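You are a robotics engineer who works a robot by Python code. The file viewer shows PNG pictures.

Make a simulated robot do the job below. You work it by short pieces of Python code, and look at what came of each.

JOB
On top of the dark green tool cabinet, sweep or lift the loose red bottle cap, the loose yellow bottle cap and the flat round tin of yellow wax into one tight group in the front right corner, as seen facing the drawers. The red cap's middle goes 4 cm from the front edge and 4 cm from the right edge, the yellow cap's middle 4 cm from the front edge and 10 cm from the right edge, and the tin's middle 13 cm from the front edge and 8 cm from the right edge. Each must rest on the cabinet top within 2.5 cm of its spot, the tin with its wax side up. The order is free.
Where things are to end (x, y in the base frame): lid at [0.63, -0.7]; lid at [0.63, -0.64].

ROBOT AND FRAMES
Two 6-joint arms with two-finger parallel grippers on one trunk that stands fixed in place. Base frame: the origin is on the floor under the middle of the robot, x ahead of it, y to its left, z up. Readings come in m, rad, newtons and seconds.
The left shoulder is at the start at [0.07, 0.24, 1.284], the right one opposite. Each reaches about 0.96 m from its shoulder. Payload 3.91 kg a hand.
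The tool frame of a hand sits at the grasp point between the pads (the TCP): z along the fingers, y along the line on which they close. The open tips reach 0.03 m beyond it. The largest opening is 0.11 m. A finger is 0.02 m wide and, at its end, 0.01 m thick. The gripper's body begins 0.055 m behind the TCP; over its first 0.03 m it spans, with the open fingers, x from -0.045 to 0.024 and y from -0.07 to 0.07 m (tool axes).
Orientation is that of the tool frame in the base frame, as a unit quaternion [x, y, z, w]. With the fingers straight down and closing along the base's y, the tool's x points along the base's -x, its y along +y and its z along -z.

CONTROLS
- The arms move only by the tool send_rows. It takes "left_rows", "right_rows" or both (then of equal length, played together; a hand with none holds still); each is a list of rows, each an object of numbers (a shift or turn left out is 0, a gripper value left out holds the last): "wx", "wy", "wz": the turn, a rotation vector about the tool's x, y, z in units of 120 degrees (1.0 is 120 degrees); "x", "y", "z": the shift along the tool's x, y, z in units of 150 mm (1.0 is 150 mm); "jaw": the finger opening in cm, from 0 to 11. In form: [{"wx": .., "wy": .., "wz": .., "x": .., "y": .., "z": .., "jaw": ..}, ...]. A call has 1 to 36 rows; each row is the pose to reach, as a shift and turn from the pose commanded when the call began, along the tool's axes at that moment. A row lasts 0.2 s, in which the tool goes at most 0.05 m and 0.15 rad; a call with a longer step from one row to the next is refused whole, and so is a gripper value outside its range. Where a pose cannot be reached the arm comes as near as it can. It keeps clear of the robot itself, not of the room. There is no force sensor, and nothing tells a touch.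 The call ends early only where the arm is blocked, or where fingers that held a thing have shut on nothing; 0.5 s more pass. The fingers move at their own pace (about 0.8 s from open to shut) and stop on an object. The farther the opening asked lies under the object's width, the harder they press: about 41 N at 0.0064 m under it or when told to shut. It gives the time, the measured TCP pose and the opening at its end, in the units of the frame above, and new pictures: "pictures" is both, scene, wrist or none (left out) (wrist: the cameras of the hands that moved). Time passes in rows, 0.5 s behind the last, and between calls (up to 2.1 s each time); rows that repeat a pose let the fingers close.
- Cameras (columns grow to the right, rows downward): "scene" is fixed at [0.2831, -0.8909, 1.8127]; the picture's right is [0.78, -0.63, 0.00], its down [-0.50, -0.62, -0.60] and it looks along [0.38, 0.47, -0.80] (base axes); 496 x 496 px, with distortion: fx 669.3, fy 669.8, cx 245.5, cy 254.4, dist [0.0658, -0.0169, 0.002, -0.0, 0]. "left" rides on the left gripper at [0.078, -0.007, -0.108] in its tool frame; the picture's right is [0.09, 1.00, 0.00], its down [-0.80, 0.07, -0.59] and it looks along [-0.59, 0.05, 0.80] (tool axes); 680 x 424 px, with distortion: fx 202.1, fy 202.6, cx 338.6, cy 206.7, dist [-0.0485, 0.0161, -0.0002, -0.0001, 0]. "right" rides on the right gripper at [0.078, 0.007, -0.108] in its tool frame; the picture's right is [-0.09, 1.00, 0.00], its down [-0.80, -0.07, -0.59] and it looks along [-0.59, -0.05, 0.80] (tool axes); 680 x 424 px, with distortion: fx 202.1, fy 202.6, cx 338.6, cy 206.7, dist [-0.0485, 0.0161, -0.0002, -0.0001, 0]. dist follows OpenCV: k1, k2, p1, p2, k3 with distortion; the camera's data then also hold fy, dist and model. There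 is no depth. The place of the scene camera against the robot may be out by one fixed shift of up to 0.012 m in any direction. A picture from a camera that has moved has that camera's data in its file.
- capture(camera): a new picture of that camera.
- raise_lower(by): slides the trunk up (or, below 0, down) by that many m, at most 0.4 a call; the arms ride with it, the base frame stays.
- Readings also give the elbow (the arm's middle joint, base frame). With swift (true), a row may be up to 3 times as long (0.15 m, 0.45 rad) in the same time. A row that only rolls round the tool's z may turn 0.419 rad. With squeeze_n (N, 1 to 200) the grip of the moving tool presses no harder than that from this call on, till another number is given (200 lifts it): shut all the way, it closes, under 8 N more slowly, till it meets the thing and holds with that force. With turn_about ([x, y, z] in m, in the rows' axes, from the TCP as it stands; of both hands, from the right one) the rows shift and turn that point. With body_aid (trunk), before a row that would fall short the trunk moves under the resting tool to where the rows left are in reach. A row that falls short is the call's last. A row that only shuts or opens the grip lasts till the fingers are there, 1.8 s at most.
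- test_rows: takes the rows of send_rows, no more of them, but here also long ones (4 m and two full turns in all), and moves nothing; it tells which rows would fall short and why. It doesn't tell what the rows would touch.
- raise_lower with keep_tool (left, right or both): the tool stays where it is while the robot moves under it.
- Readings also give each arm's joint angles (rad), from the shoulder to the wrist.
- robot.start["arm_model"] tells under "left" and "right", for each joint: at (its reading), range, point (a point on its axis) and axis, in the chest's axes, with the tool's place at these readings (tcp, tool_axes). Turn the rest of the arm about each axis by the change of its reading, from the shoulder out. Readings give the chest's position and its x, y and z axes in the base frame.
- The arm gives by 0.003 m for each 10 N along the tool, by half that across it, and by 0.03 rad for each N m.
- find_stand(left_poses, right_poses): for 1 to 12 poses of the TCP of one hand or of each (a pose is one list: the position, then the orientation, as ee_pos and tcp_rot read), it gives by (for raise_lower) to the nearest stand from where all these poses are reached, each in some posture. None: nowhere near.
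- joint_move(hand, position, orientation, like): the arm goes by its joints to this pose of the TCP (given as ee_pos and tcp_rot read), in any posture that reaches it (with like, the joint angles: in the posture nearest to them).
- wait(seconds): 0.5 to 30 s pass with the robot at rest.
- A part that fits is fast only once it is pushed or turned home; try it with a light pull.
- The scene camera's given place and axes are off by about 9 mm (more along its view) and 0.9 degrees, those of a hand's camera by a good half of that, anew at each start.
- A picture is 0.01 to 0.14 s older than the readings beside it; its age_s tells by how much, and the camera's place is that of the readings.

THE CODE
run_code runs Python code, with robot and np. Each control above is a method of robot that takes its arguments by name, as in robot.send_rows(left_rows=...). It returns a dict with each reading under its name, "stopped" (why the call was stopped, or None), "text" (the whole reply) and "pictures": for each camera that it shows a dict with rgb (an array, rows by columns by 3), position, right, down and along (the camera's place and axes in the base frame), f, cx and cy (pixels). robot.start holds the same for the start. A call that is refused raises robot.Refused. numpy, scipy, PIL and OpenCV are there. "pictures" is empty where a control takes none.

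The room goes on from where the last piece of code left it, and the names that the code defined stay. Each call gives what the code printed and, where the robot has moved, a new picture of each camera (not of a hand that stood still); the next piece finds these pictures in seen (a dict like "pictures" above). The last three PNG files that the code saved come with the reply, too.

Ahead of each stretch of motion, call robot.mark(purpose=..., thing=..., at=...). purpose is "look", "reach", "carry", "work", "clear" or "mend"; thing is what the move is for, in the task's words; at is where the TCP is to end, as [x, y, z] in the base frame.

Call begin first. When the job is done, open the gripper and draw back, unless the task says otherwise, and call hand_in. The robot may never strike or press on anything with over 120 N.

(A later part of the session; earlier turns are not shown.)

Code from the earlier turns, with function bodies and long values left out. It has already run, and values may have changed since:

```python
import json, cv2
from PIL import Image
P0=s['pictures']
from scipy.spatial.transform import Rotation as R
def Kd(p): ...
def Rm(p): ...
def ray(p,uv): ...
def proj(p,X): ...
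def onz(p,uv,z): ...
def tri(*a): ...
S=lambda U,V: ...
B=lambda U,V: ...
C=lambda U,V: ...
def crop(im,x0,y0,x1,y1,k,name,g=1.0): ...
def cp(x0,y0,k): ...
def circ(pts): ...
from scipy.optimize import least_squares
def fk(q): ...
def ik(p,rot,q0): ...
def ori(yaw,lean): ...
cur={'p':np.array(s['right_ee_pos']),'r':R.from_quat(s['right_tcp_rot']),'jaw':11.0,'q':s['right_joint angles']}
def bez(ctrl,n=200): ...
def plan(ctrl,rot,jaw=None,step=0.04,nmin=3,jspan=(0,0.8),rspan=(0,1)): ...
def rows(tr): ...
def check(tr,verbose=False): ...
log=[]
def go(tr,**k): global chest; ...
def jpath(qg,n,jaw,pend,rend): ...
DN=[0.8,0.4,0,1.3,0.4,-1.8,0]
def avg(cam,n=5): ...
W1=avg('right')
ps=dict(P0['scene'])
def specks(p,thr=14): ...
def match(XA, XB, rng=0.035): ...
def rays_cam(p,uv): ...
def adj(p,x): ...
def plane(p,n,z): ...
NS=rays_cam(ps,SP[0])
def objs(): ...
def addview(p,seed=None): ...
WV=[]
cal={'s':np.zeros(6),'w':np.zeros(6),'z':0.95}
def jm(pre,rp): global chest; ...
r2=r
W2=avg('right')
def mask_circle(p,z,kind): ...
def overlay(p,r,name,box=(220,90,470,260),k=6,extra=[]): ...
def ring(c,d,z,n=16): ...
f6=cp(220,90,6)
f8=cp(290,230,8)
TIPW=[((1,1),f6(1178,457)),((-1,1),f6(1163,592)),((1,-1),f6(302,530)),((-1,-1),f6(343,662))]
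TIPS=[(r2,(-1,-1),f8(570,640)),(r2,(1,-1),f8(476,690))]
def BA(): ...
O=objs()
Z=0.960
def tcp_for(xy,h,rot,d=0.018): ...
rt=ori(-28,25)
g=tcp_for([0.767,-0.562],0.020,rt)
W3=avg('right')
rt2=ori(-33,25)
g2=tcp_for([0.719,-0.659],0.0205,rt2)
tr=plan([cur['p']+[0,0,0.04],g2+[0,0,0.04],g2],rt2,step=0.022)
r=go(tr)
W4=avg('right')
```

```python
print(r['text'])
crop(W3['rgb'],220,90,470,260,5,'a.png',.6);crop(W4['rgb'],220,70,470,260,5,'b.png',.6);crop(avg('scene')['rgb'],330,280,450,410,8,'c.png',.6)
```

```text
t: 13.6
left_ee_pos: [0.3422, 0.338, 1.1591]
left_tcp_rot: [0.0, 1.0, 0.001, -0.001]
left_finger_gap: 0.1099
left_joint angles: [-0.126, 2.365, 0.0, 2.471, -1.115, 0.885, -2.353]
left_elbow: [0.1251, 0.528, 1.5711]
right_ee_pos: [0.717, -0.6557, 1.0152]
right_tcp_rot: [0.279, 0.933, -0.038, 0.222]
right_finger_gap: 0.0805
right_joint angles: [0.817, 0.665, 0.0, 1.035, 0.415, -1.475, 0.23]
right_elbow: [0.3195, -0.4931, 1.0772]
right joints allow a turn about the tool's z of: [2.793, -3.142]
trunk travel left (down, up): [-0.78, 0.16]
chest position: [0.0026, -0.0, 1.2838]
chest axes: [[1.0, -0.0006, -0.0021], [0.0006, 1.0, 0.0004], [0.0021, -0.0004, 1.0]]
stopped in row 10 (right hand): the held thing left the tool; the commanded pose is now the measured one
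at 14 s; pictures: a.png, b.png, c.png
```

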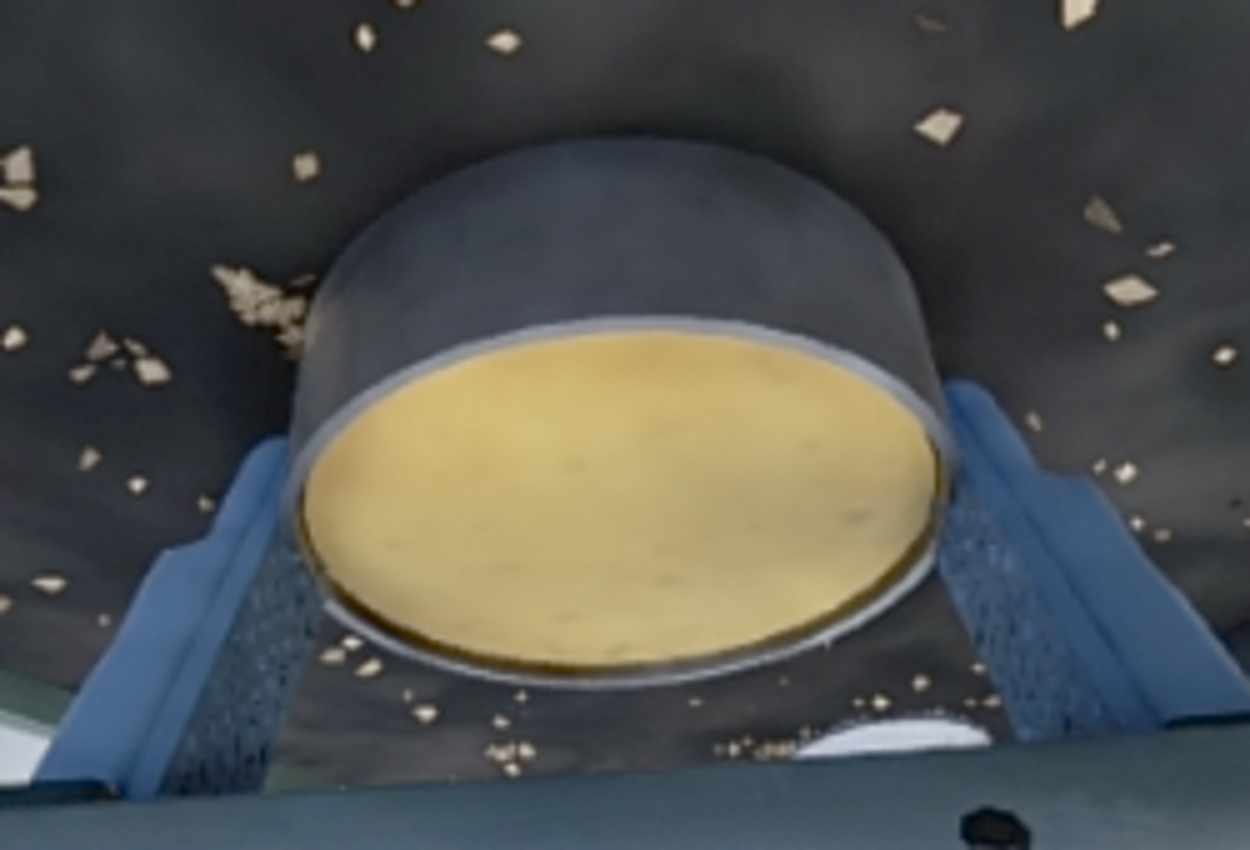

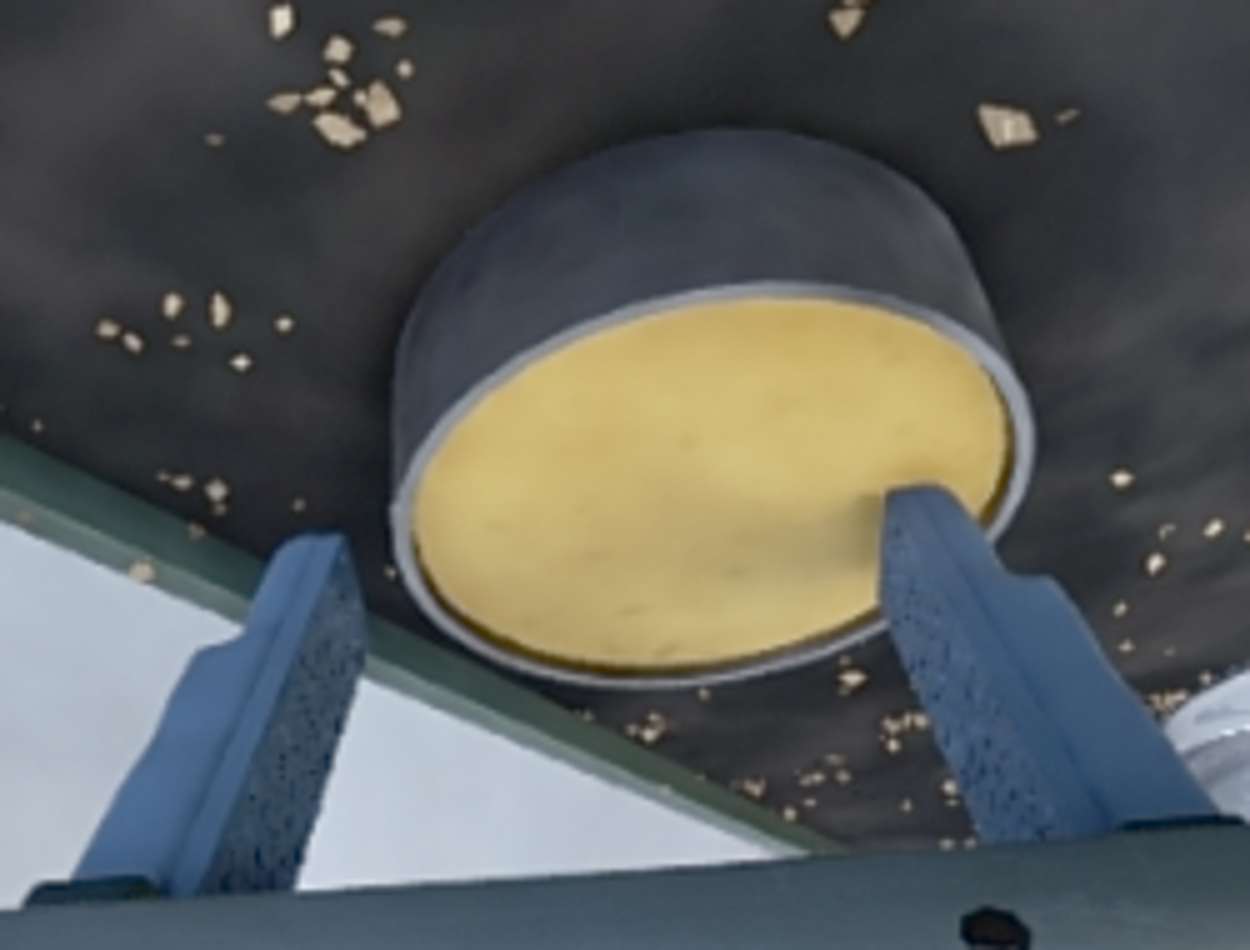

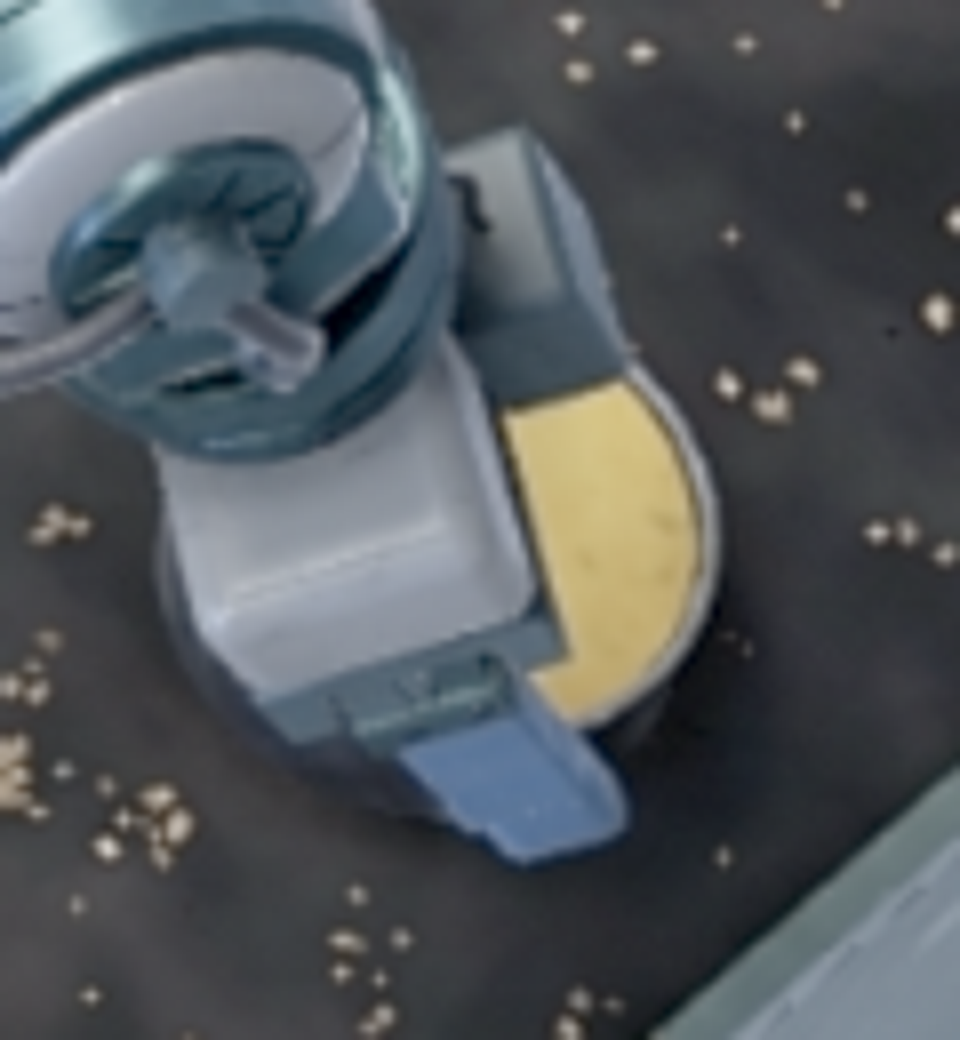

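```python
r4=r;r3=log[-2]
R4=R.from_quat(r4['right_tcp_rot']);print('tip corners',[np.array(r4['right_ee_pos'])+R4.apply([.01,y,.0295]) for y in(.04,.05,-.04)])
for rr in (r2,r3,r4):
    chest=np.array(rr['chest position']);CA=np.array(rr['chest axes']).T;p_,r_=fk(np.array(rr['right_joint angles']));print(p_-rr['right_ee_pos'],(r_*R.from_quat(rr['right_tcp_rot']).inv()).as_rotvec())
def ortho(p,z,box=(0.58,0.90,-0.76,-0.28),res=0.0005):
    xs=np.arange(box[1],box[0],-res);ys=np.arange(box[3],box[2],-res);X,Y=np.meshgrid(xs,ys,indexing='ij');P=np.c_[X.ravel(),Y.ravel(),np.full(X.size,z)]
    c=(P-p['position'])@Rm(p);n=c[:,:2]/np.maximum(c[:,2:],1e-3);r2_=(n**2).sum(1);d=p['dist'];k=1+d[0]*r2_+d[1]*r2_**2
    u=p['f']*(n[:,0]*k+2*d[2]*n[:,0]*n[:,1]+d[3]*(r2_+2*n[:,0]**2))+p['cx'];v=p['fy']*(n[:,1]*k+d[2]*(r2_+2*n[:,1]**2)+2*d[3]*n[:,0]*n[:,1])+p['cy']
    return cv2.remap(np.array(p['rgb'],np.float32),np.clip(u,-9,9999).reshape(X.shape).astype(np.float32),np.clip(v,-9,9999).reshape(X.shape).astype(np.float32),cv2.INTER_LINEAR)
o2,o3,o4=[ortho(adj(p,cal['w']),Z).mean(2) for p in(W2,W3,W4)];os_=ortho(adj(ps,cal['s']),Z).mean(2)
Image.fromarray(np.clip(np.dstack([o3,o2,os_])*1.6,0,255).astype(np.uint8)).resize((1440,960)).save('a.png')
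Image.fromarray(np.clip(np.dstack([o4,o2,os_])*1.6,0,255).astype(np.uint8)).resize((1440,960)).save('b.png')
```

```text
tip corners [array([ 0.7427, -0.6228,  0.9865]), array([ 0.7481, -0.6143,  0.987 ]), array([ 0.6996, -0.6901,  0.9822])]
[-0.0021  0.0004  0.0015] [-0.0007 -0.0002  0.0004]
[-0.0029 -0.0008  0.0026] [ 0.0002  0.0008 -0.0011]
[-0.0027  0.0014  0.0024] [-0.0033 -0.0021 -0.0004]
at 14 s; pictures: a.png, b.png
```

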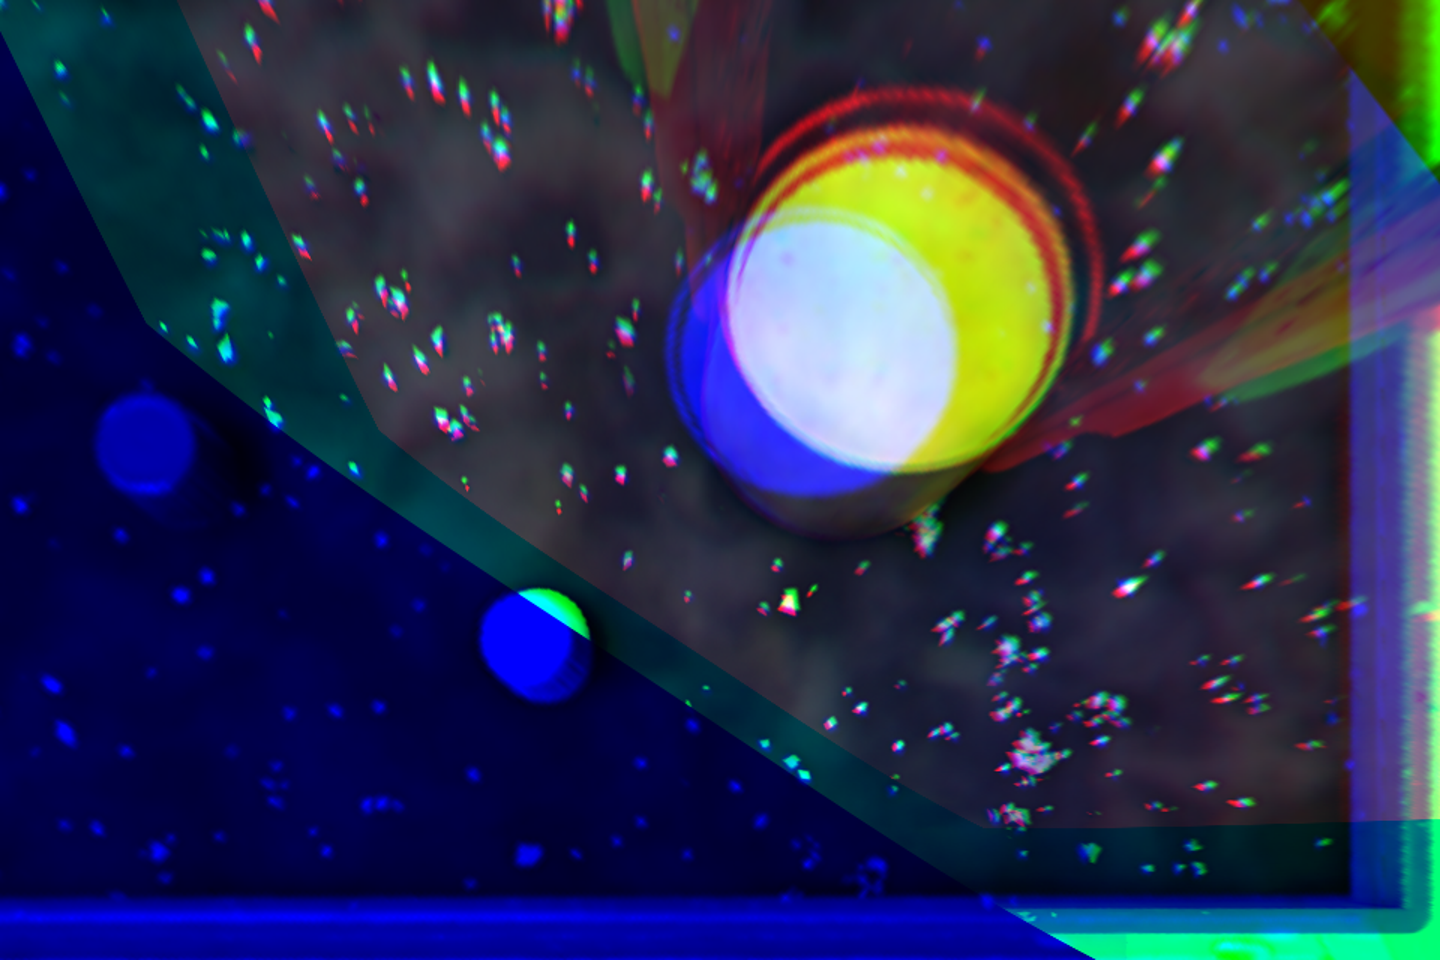

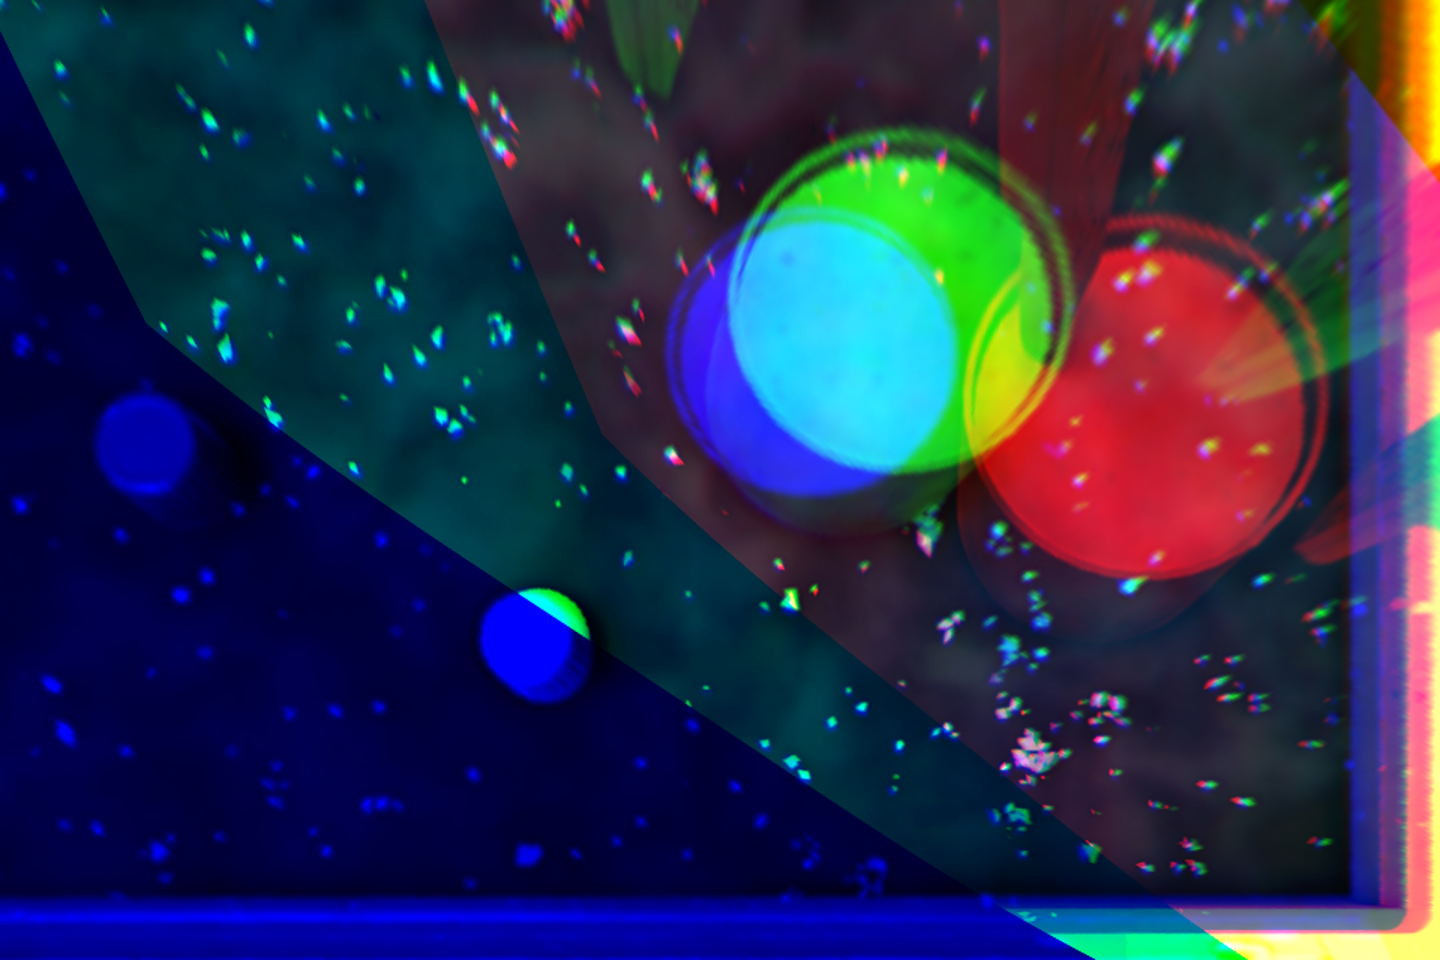

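```python
BOX=(0.58,0.90,-0.76,-0.24);RES=0.0005
def addview2(p,sr=14,maxang=62):
    z=cal['z'];pa=adj(ps,cal['s']);wa=adj(p,cal['w'])
    A=ortho(pa,z,BOX).mean(2);Bm=cv2.GaussianBlur(ortho(wa,z,BOX).mean(2),(0,0),1.5)
    XS=plane(pa,NS,z);I=[];N=[];h=12
    for i,X in enumerate(XS):
        v=int(round((BOX[1]-X[0])/RES));u=int(round((BOX[3]-X[1])/RES))
        if min(v,u)<h+sr or v>=A.shape[0]-h-sr or u>=A.shape[1]-h-sr: continue
        d=np.r_[X,z]-wa['position']
        if np.degrees(np.arctan2(np.linalg.norm(d[:2]),-d[2]))>maxang: continue
        T=A[v-h:v+h+1,u-h:u+h+1];Wn=Bm[v-h-sr:v+h+sr+1,u-h-sr:u+h+sr+1]
        if Wn.min()<2 or np.median(Wn)>75: continue
        c=cv2.matchTemplate(Wn,T,cv2.TM_CCOEFF_NORMED);iv,iu=np.unravel_index(c.argmax(),c.shape)
        if c.max()<0.85 or not(0<iv<2*sr and 0<iu<2*sr): continue
        sub=lambda l,m,r_:0.5*(l-r_)/(l-2*m+r_)
        dv=iv-sr+sub(*c[iv-1:iv+2,iu]);du=iu-sr+sub(*c[iv,iu-1:iu+2])
        I.append(i);N.append(X-np.array([dv,du])*RES)
    I=np.array(I);N=np.array(N);H,m=cv2.findHomography(N*1000,XS[I]*1000,cv2.RANSAC,0.8);m=m.ravel()>0
    c=(np.c_[N[m],np.full(m.sum(),z)]-wa['position'])@Rm(wa);print('matches',m.sum(),len(m));WV.append((p,c/c[:,2:],I[m]))
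WV=[]
for p in(P0['right'],W1,W2,W3,W4): addview2(p)
BA();print(cal['e']);O=objs()
for h in(.024,.026,.028):
    print(h,[mask_circle(p,cal['z']+h,O['tin']) for p in (adj(ps,cal['s']),adj(W2,cal['w']+cal['e'][2]),adj(W3,cal['w']+cal['e'][3]))])
f5=cp(220,70,5);wa=adj(W4,cal['w']+cal['e'][4])
print('tin bottom',circ([onz(wa,f5(*q),cal['z']) for q in[(400,345),(470,230),(590,155),(730,128),(860,158),(950,240)]]))
for h in(.026,.028,.03): print('tin rim',h,circ([onz(wa,f5(*q),cal['z']+h) for q in[(391,520),(520,355),(770,282),(950,318),(1036,440),(660,690),(460,645)]]))
```

```text
matches 12 22
matches 113 127
matches 100 109
matches 42 47
matches 16 16
s [ 0.0066 -0.006  -0.0017  0.0018 -0.0075  0.013 ] w [-0.004  -0.0014  0.0015  0.0027  0.0034  0.006 ] z 0.9588 +- 0.0011 tip [0.0294 0.0098 0.0106] rms 0.3636345475560359
[[ 0.0001  0.0002  0.0005 -0.0008  0.0003 -0.0028]
 [ 0.0003  0.0005 -0.0007 -0.0001  0.0004  0.002 ]
 [-0.0002 -0.0013  0.0004  0.0015  0.0002  0.0003]
 [ 0.0002  0.0004  0.0004 -0.0008  0.0002  0.0013]
 [-0.0005  0.0004 -0.0006 -0.0001 -0.0003 -0.0005]]
red [ 0.7418 -0.3408] 0.0355
yel [ 0.6818 -0.4612] 0.0323
tin [ 0.7681 -0.5612] 0.095
corners [array([ 0.5908, -0.0655,  0.9688]), array([ 0.5905, -0.7395,  0.9688]), array([ 1.0445, -0.065 ,  0.9688]), array([ 0.8619, -0.7401,  0.9688])]
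0.024 [(array([ 0.7691, -0.5606]), np.float64(0.088113072933255)), (array([ 0.7701, -0.5628]), np.float64(0.08798305204657031)), (array([ 0.7707, -0.5618]), np.float64(0.08717845886442807))]
0.026 [(array([ 0.7679, -0.5614]), np.float64(0.08790197419405789)), (array([ 0.7679, -0.5616]), np.float64(0.0866907058163199)), (array([ 0.7678, -0.5602]), np.float64(0.08492849158188928))]
0.028 [(array([ 0.7668, -0.5622]), np.float64(0.08769087545486423)), (array([ 0.7658, -0.5604]), np.float64(0.08539835958603556)), (array([ 0.765 , -0.5586]), np.float64(0.08267852429929994))]
tin bottom (array([ 0.7314, -0.6456]), np.float64(0.09100363900487113))
tin rim 0.026 (array([ 0.7363, -0.6475]), np.float64(0.09751763882585118))
tin rim 0.028 (array([ 0.7337, -0.6463]), np.float64(0.09537323705808697))
tin rim 0.03 (array([ 0.7311, -0.6451]), np.float64(0.09322883529029459))
at 14 s; pictures: none, as the robot has not moved
```

```python
Z=0.9585
cur.update(p=np.array(r4['right_ee_pos']),r=R4,jaw=8.0)
rm=ori(-42,24);gm=tcp_for([0.733,-0.646],0.0215,rm)
top=gm+[0,0,0.036]
tr=plan([cur['p']+[0,0,0.016],top],rm,jaw=11,nmin=5,jspan=(0.4,0.6))
tr+=[(top,rm,11.0)]
check(tr)
robot.mark(purpose='mend',thing='tin of yellow wax',at=tcp_for([0.715,-0.665],0.0215,rm).tolist())
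r=go(tr)
W5=avg('right');wa=adj(W5,cal['w']);print([mask_circle(wa,Z+h,[0.733,-0.646]) for h in(.024,.025)])
```

```text
min [ 0.8353  0.5911  0.      0.9785  0.2225 -1.5577  0.2361  0.    ] 
max [ 0.9081  0.6568  0.      1.0119  0.394  -1.4779  0.3623  0.    ]
every row is in reach
stopped None t 15.2 pos [0.727, -0.6397, 1.029] err [-0.0006  0.0014 -0.0034] rot err [-0.0101  0.0066  0.0029] gap 0.1096 q [0.892, 0.59, 0.0, 1.002, 0.215, -1.566, 0.368] chest [0.0035 0.0002 1.2838]
[(array([ 0.7321, -0.6468]), np.float64(0.08770722196621047)), (array([ 0.7313, -0.646 ]), np.float64(0.08690747952335612))]
at 15 s; pictures: scene, right
```

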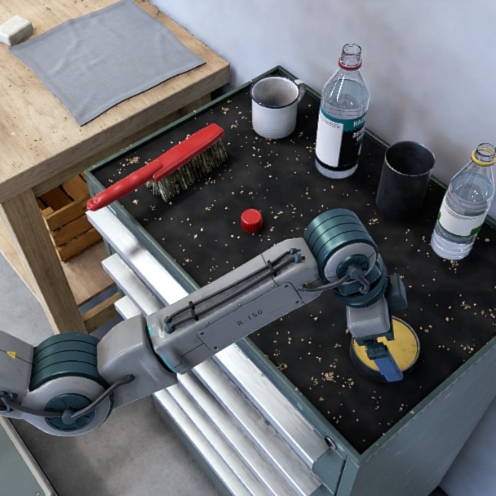

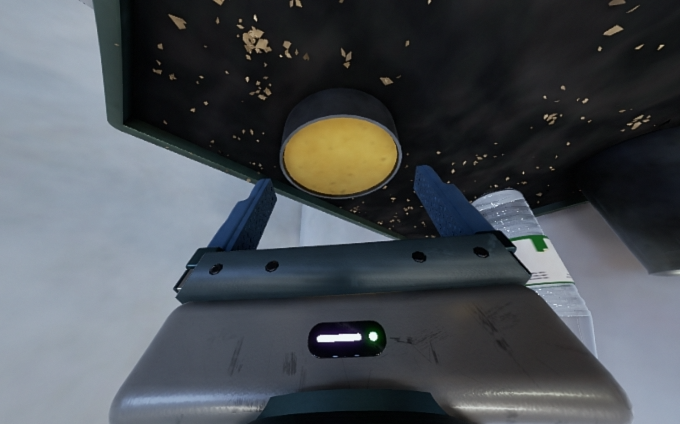

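```python
cur['p']=cur['p']+[-0.001,0.0005,-0.0025];cur['r']=R.from_rotvec([-0.007,0.003,0.002])*cur['r']
gm=tcp_for([0.7315,-0.6465],0.0215,rm);ya=rm.as_matrix()[:,1];ge=gm-ya*0.025
def chain(*segs):
    sv=dict(cur);out=[]
    for a_,k_ in segs:
        t=plan(*a_,**k_);out+=t;cur.update(p=t[-1][0],r=t[-1][1],jaw=t[-1][2])
    cur.update(sv);return out
tr=chain((([gm],rm),dict(nmin=4)),(([ge],rm),dict(nmin=5)));check(tr)
r=go(tr)
W6=avg('right');wa=adj(W6,cal['w']);print([mask_circle(wa,Z+h,[0.72,-0.66]) for h in(.023,.024,.025)])
```

```text
min [ 0.8272  0.5863  0.      0.9582  0.222  -1.5485  0.3636  0.    ] 
max [ 0.8917  0.6312  0.      0.9862  0.2815 -1.4939  0.3726  0.    ]
every row is in reach
stopped None t 17.3 pos [0.7094, -0.6586, 0.9953] err [ 0.0001  0.0016 -0.0011] rot err [-0.0106  0.0042  0.0005] gap 0.1096 q [0.82, 0.63, 0.0, 1.004, 0.271, -1.506, 0.367] chest [ 0.0033 -0.      1.2838]
[(array([ 0.725, -0.66 ]), np.float64(0.08795786146364791)), (array([ 0.7238, -0.659 ]), np.float64(0.08682529818028346)), (array([ 0.7225, -0.658 ]), np.float64(0.08569273489693906))]
at 17 s; pictures: scene, right
```

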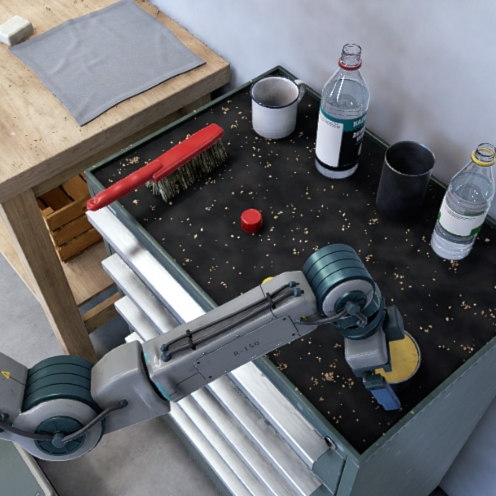

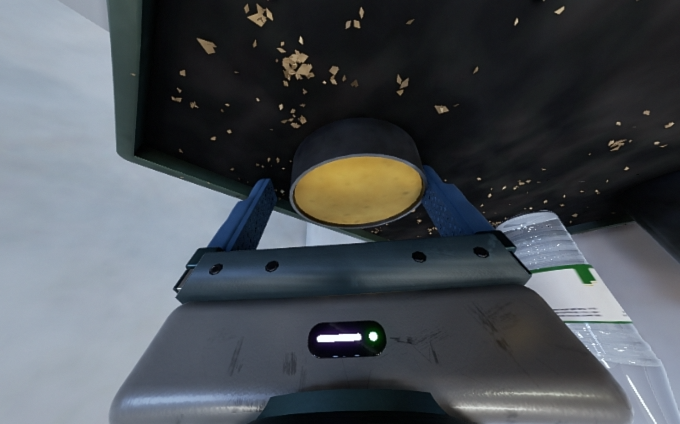

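```python
addview2(W5);addview2(W6);BA();O=objs();print(cal['e'])
rr_=ori(-8,14);gr=tcp_for(O['red'],0.0115,rr_,d=0.024);print(gr)
rpre=ori(-8,19);pre=gr+[-0.012,0,0.035]
up=cur['p']+ya*0.007+[-0.004,0.003,0.04]
trA=plan([cur['p']+ya*0.007+[0,0,0.004],up],rm,nmin=3)
tr=chain((([cur['p']+ya*0.007+[0,0,0.004],up],rm),dict(nmin=3)),(([up+[0,0.05,0.03],pre+[-0.005,-0.03,0.03],pre],rpre),dict(jaw=6.0)),(([gr],rr_),dict(nmin=4)))
check(tr,True)
```

```text
matches 30 30
matches 18 19
s [ 0.0061 -0.0056 -0.0016  0.0022 -0.0074  0.0139] w [-0.0038 -0.0012  0.0011  0.0032  0.0028  0.0064] z 0.959 +- 0.0011 tip [0.0292 0.0099 0.0107] rms 0.36002174855928515
red [ 0.7415 -0.3408] 0.0355
yel [ 0.6814 -0.4611] 0.0323
tin [ 0.7675 -0.5611] 0.095
corners [array([ 0.5908, -0.0653,  0.969 ]), array([ 0.5899, -0.7392,  0.969 ]), array([ 1.0444, -0.0652,  0.969 ]), array([ 0.8611, -0.7401,  0.969 ])]
[[ 0.0002  0.0002  0.0005 -0.0006  0.0007 -0.0026]
 [ 0.0004  0.0004 -0.0008 -0.0002  0.0004  0.0022]
 [-0.0004 -0.0015  0.0004  0.0014 -0.0001  0.0003]
 [ 0.      0.0002  0.0003 -0.0006 -0.0002  0.0012]
 [-0.0007  0.0002 -0.0008  0.0002 -0.0007 -0.0006]
 [ 0.0006  0.0008  0.0006 -0.0008  0.001   0.0002]
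 [ 0.0002 -0.     -0.0004  0.0002  0.0001 -0.0002]]
[ 0.7358 -0.34    0.9933]
[ 0.7118 -0.6561  1.0059] [ 0.8405  0.6259  0.      0.9956  0.2727 -1.5173  0.3656] 0.0
[ 0.7111 -0.653   1.0257] [ 0.8572  0.6298  0.      1.0249  0.2708 -1.5613  0.3671] 0.0
[ 0.71   -0.652   1.0364] [ 0.8659  0.6333  0.      1.0405  0.2711 -1.5848  0.3671] 0.0
[ 0.71   -0.6464  1.0393] [ 0.8631  0.63    0.      1.058   0.2738 -1.5987  0.3635] 0.0
[ 0.7103 -0.63    1.0448] [ 0.8536  0.6179  0.      1.1044  0.2794 -1.6331  0.3547] 0.0
[ 0.7109 -0.6043  1.0498] [ 0.8391  0.5952  0.      1.1675  0.2841 -1.678   0.3417] 0.0
[ 0.7119 -0.5717  1.0533] [ 0.8237  0.561   0.      1.2358  0.2841 -1.7264  0.3232] 0.0
[ 0.7132 -0.5345  1.0551] [ 0.8102  0.5155  0.      1.3008  0.2767 -1.7738  0.2983] 0.0
[ 0.7147 -0.495   1.055 ] [ 0.7996  0.4607  0.      1.3568  0.2609 -1.8166  0.267 ] 0.0
[ 0.7164 -0.4557  1.0533] [ 0.7916  0.3998  0.      1.4006  0.2378 -1.8519  0.2306] 0.0
[ 0.7182 -0.4186  1.0499] [ 0.7852  0.3378  0.      1.431   0.2102 -1.8774  0.1919] 0.0
[ 0.72   -0.3862  1.045 ] [ 0.7793  0.2805  0.      1.4486  0.1821 -1.892   0.1547] 0.0
[ 0.7217 -0.3608  1.0388] [ 0.773   0.2341  0.      1.4553  0.1583 -1.8958  0.123 ] 0.0
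[ 0.7231 -0.3449  1.032 ] [ 0.7663  0.2046  0.      1.4542  0.1433 -1.8908  0.101 ] 0.0
[ 0.7238 -0.34    1.0283] [ 0.7626  0.1953  0.      1.4515  0.1391 -1.8855  0.0925] 0.0
[ 0.7256 -0.34    1.0228] [ 0.7653  0.193   0.      1.431   0.1372 -1.8814  0.0901] 0.0
[ 0.7298 -0.34    1.0108] [ 0.7722  0.1881  0.      1.3842  0.133  -1.8718  0.0848] 0.0
[ 0.7339 -0.34    0.9988] [ 0.7806  0.1832  0.      1.335   0.1288 -1.8611  0.0794] 0.0
[ 0.7358 -0.34    0.9933] [ 0.7849  0.1811  0.      1.3118  0.1268 -1.8559  0.077 ] 0.0
min [ 0.7626  0.1811  0.      0.9956  0.1268 -1.8958  0.077   0.    ] 
max [ 0.8659  0.6333  0.      1.4553  0.2841 -1.5173  0.3671  0.    ]
every row is in reach
at 17 s; pictures: scene
```

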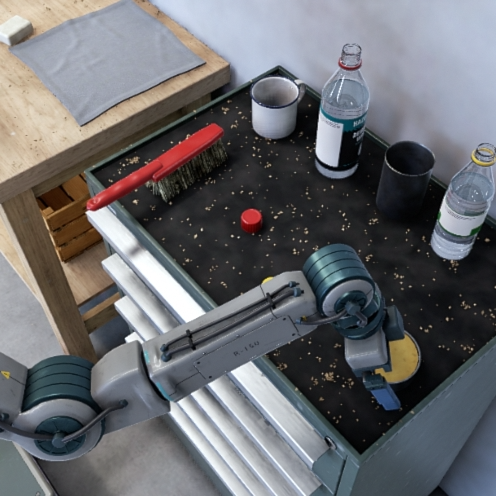

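```python
Z=0.9585
robot.mark(purpose='clear',thing='tin of yellow wax',at=up.tolist())
r=go(trA)
robot.mark(purpose='reach',thing='red bottle cap',at=gr.tolist())
tr=plan([up+[0,0.05,0.03],pre+[-0.005,-0.03,0.03],pre],rpre,jaw=6.0)
if r['stopped'] is None:
    r=go(tr);W7=avg('right')
    overlay(adj(W7,cal['w']),r,'a.png',extra=ring(O['red'],.0355,Z)+ring(O['red'],.0355,Z+.021))
```

```text
stopped None t 18.4 pos [0.7102, -0.6509, 1.0347] err [ 0.0002  0.0011 -0.0017] rot err [-0.0126  0.0054  0.0027] gap 0.1096 q [0.859, 0.632, 0.0, 1.056, 0.26, -1.592, 0.368] chest [0.0031 0.0002 1.2838]
stopped None t 21.2 pos [0.7252, -0.3379, 1.0243] err [ 0.0014  0.0021 -0.004 ] rot err [-0.0061  0.0057 -0.0036] gap 0.0616 q [0.759, 0.187, 0.0, 1.452, 0.122, -1.885, 0.094] chest [0.0039 0.0004 1.2833]
at 21 s; pictures: scene, right, a.png
```

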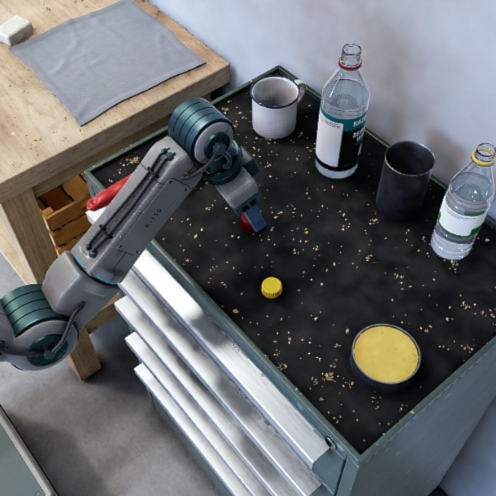

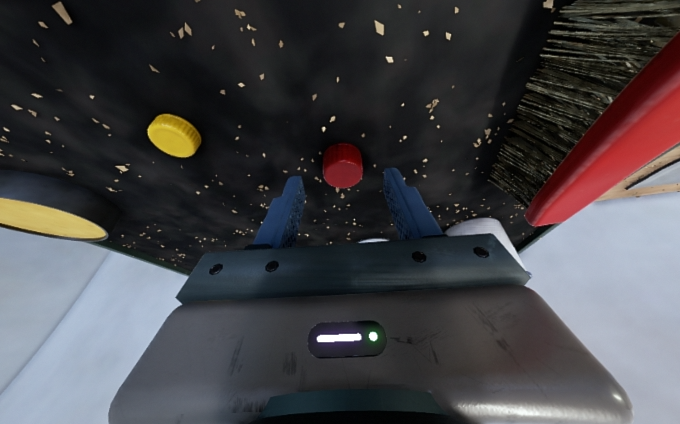

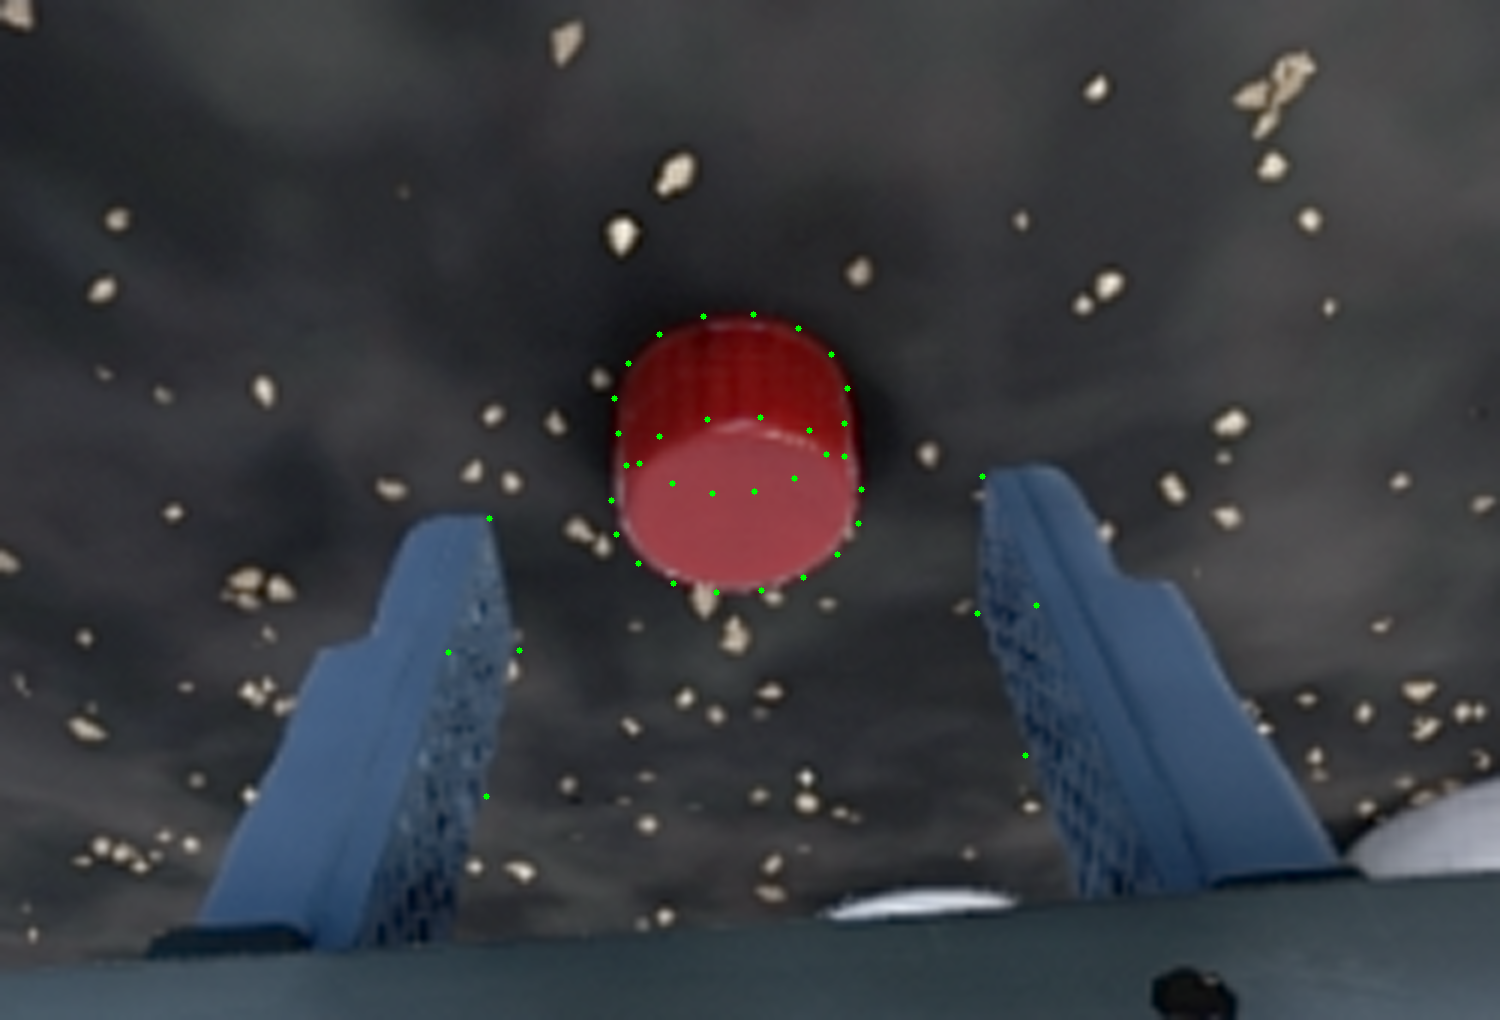

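```python
cur['p']=cur['p']+[0.001,0.0015,-0.003];cur['r']=R.from_rotvec([-0.007,0.005,-0.001])*cur['r']
rr_=ori(-5,14);gr=tcp_for(O['red'],0.012,rr_,d=0.024)
tr=plan([gr],rr_,jaw=5.4,nmin=4);tr+=[(gr,rr_,5.4),(gr,rr_,0.0)];check(tr)
r=go(tr,squeeze_n=35);W8=avg('right');r8=r
overlay(adj(W8,cal['w']),r,'a.png',extra=ring(O['red'],.0355,Z)+ring(O['red'],.0355,Z+.021))
```

```text
min [ 0.7647  0.1874  0.      1.3145  0.1295 -1.8806  0.0286  0.    ] 
max [ 0.7844  0.1892  0.      1.427   0.1458 -1.8576  0.0798  0.    ]
every row is in reach
stopped None t 23.4 pos [0.7368, -0.341, 0.9944] err [ 0.0011 -0.0007  0.0006] rot err [-0.001  -0.0006 -0.0036] gap 0.0334 q [0.784, 0.188, 0.0, 1.319, 0.147, -1.861, 0.031] chest [0.0038 0.0004 1.2833]
at 23 s; pictures: scene, right, a.png
```

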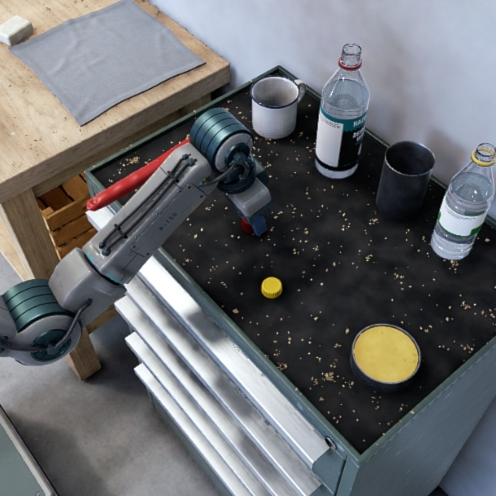

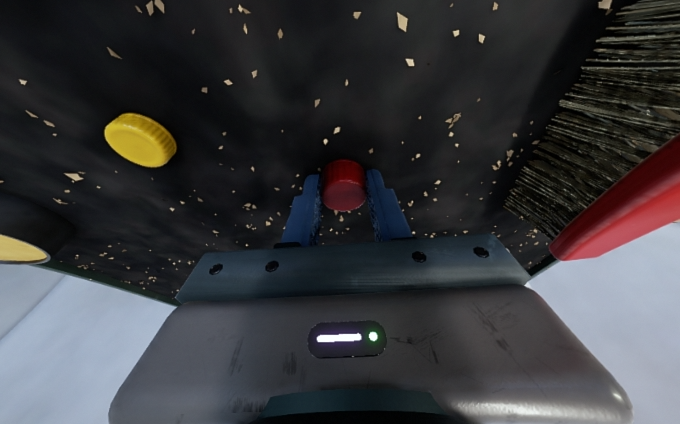

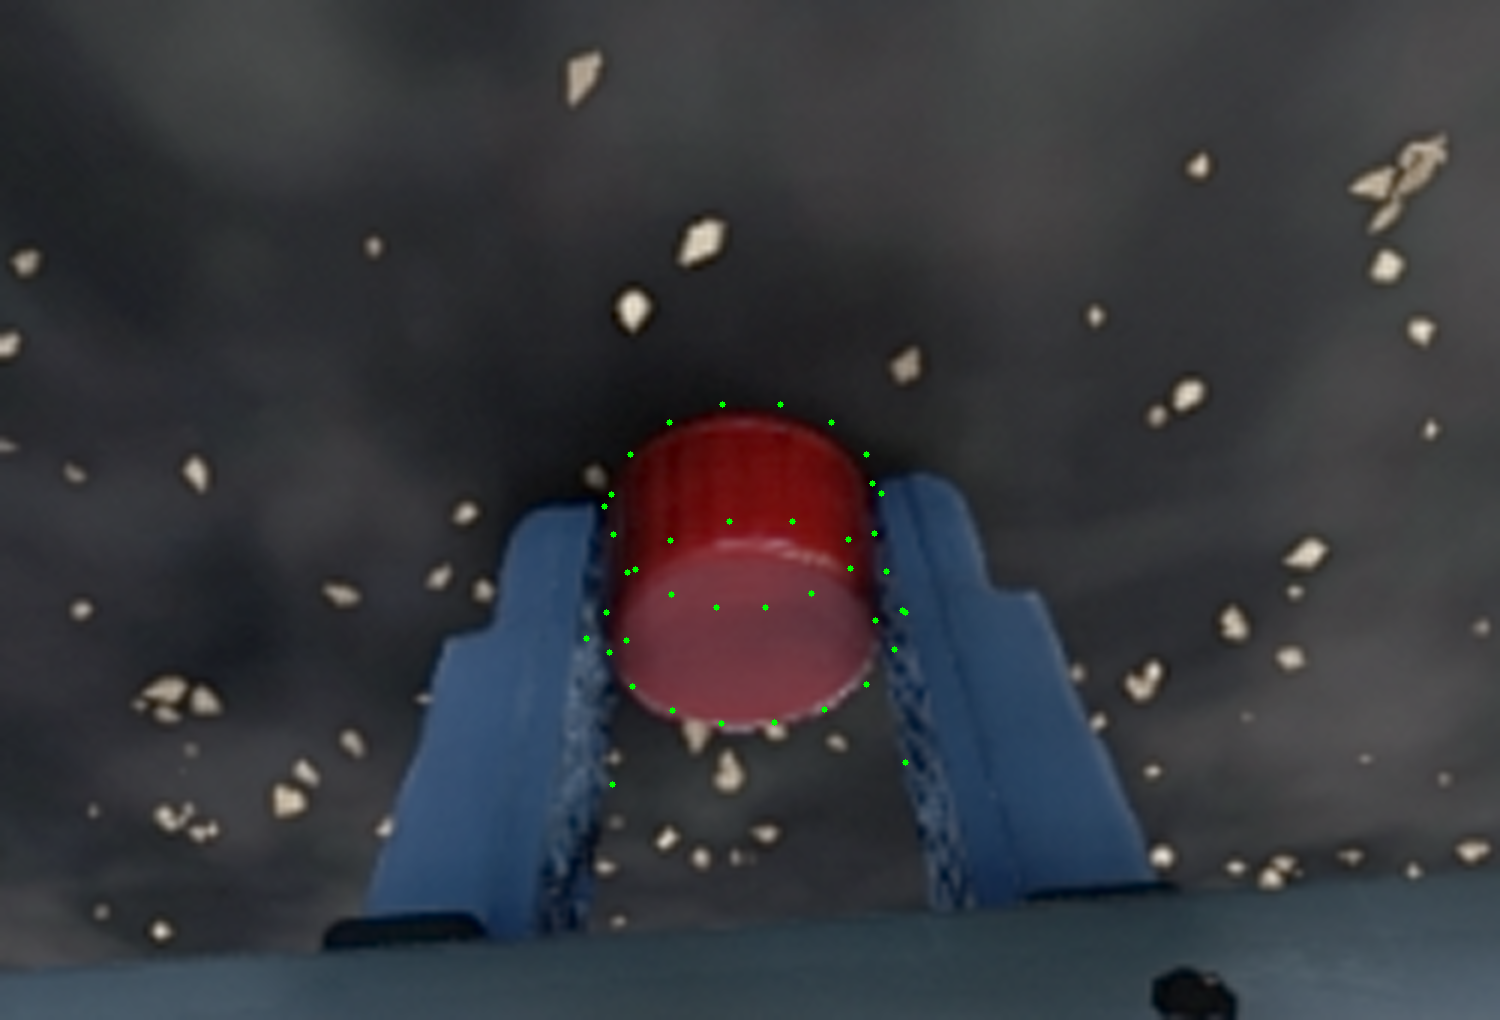

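```python
rT=ori(0,14);gT=tcp_for([0.630,-0.696],0.0128,rT,d=0.024)
p0=cur['p']
tr=plan([p0+[0,0,0.045],p0+[-0.04,-0.08,0.045],gT+[0.0,0.08,0.05],gT+[0,0,0.06],gT],rT,step=0.036);check(tr,True)
robot.mark(purpose='carry',thing='red bottle cap',at=gT.tolist())
if 'every row' in robot.test_rows(right_rows=rows(tr))['text']:
    r=go(tr);W9=avg('right')
    overlay(adj(W9,cal['w']),r,'a.png',extra=ring([0.63,-0.696],.0355,Z)+ring([0.63,-0.696],.0355,Z+.021))
```

```text
[ 0.7356 -0.3405  0.9974] [ 0.7889  0.1883  0.      1.3171  0.1466 -1.8647  0.0279] 0.0
[ 0.7339 -0.344   1.0071] [ 0.7976  0.1969  0.      1.3287  0.1549 -1.8852  0.0253] 0.0
[ 0.7287 -0.3555  1.0172] [ 0.8007  0.2231  0.      1.3493  0.1803 -1.9095  0.0194] 0.0
[ 0.7207 -0.374   1.0247] [ 0.7958  0.2651  0.      1.3716  0.2214 -1.9283  0.0112] 0.0
[ 0.7112 -0.3973  1.03  ] [ 0.786   0.3186  0.      1.391   0.2741 -1.9397  0.0014] 0.0
[ 0.7006 -0.4241  1.0338] [ 0.7734  0.3809  0.      1.4042  0.3355 -1.9429 -0.0102] 0.0
[ 0.6896 -0.4537  1.0367] [ 0.7592  0.4492  0.      1.4089  0.4024 -1.9373 -0.0248] 0.0
[ 0.6785 -0.4851  1.0388] [ 0.7448  0.5204  0.      1.4033  0.471  -1.9229 -0.0442] 0.0
[ 0.6677 -0.5175  1.0403] [ 0.7312  0.5912  0.      1.3865  0.5373 -1.9007 -0.0701] 0.0
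[ 0.6574 -0.5501  1.041 ] [ 0.7198  0.6581  0.      1.3581  0.5976 -1.8727 -0.1037] 0.0
[ 0.648  -0.5821  1.0409] [ 0.712   0.7179  0.      1.3185  0.6487 -1.8411 -0.1454] 0.0
[ 0.6399 -0.6127  1.0396] [ 0.709   0.768   0.      1.269   0.6885 -1.8081 -0.1941] 0.0
[ 0.6332 -0.6409  1.0367] [ 0.7111  0.8067  0.      1.2116  0.7155 -1.7747 -0.2477] 0.0
[ 0.6282 -0.6655  1.0312] [ 0.7171  0.8328  0.      1.1495  0.7301 -1.7408 -0.3024] 0.0
[ 0.6252 -0.6843  1.0216] [ 0.7219  0.8457  0.      1.0898  0.7344 -1.7051 -0.3516] 0.0
[ 0.6243 -0.6938  1.0085] [ 0.718   0.8464  0.      1.049   0.734  -1.6717 -0.3824] 0.0
[ 0.6242 -0.6959  0.9983] [ 0.7093  0.8428  0.      1.0327  0.7338 -1.6506 -0.3938] 0.0
[ 0.6242 -0.696   0.9946] [ 0.7053  0.8412  0.      1.0289  0.7339 -1.6435 -0.3964] 0.0
min [ 0.7053  0.1883  0.      1.0289  0.1466 -1.9429 -0.3964  0.    ] 
max [ 0.8007  0.8464  0.      1.4089  0.7344 -1.6435  0.0279  0.    ]
every row is in reach
stopped None t 28.2 pos [0.6244, -0.6966, 0.9927] err [ 0.0002 -0.0006 -0.0019] rot err [ 0.     -0.0044  0.    ] gap 0.0334 q [0.698, 0.843, 0.0, 1.04, 0.74, -1.641, -0.387] chest [ 0.0026 -0.0018  1.2847]
at 28 s; pictures: scene, right, a.png
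```

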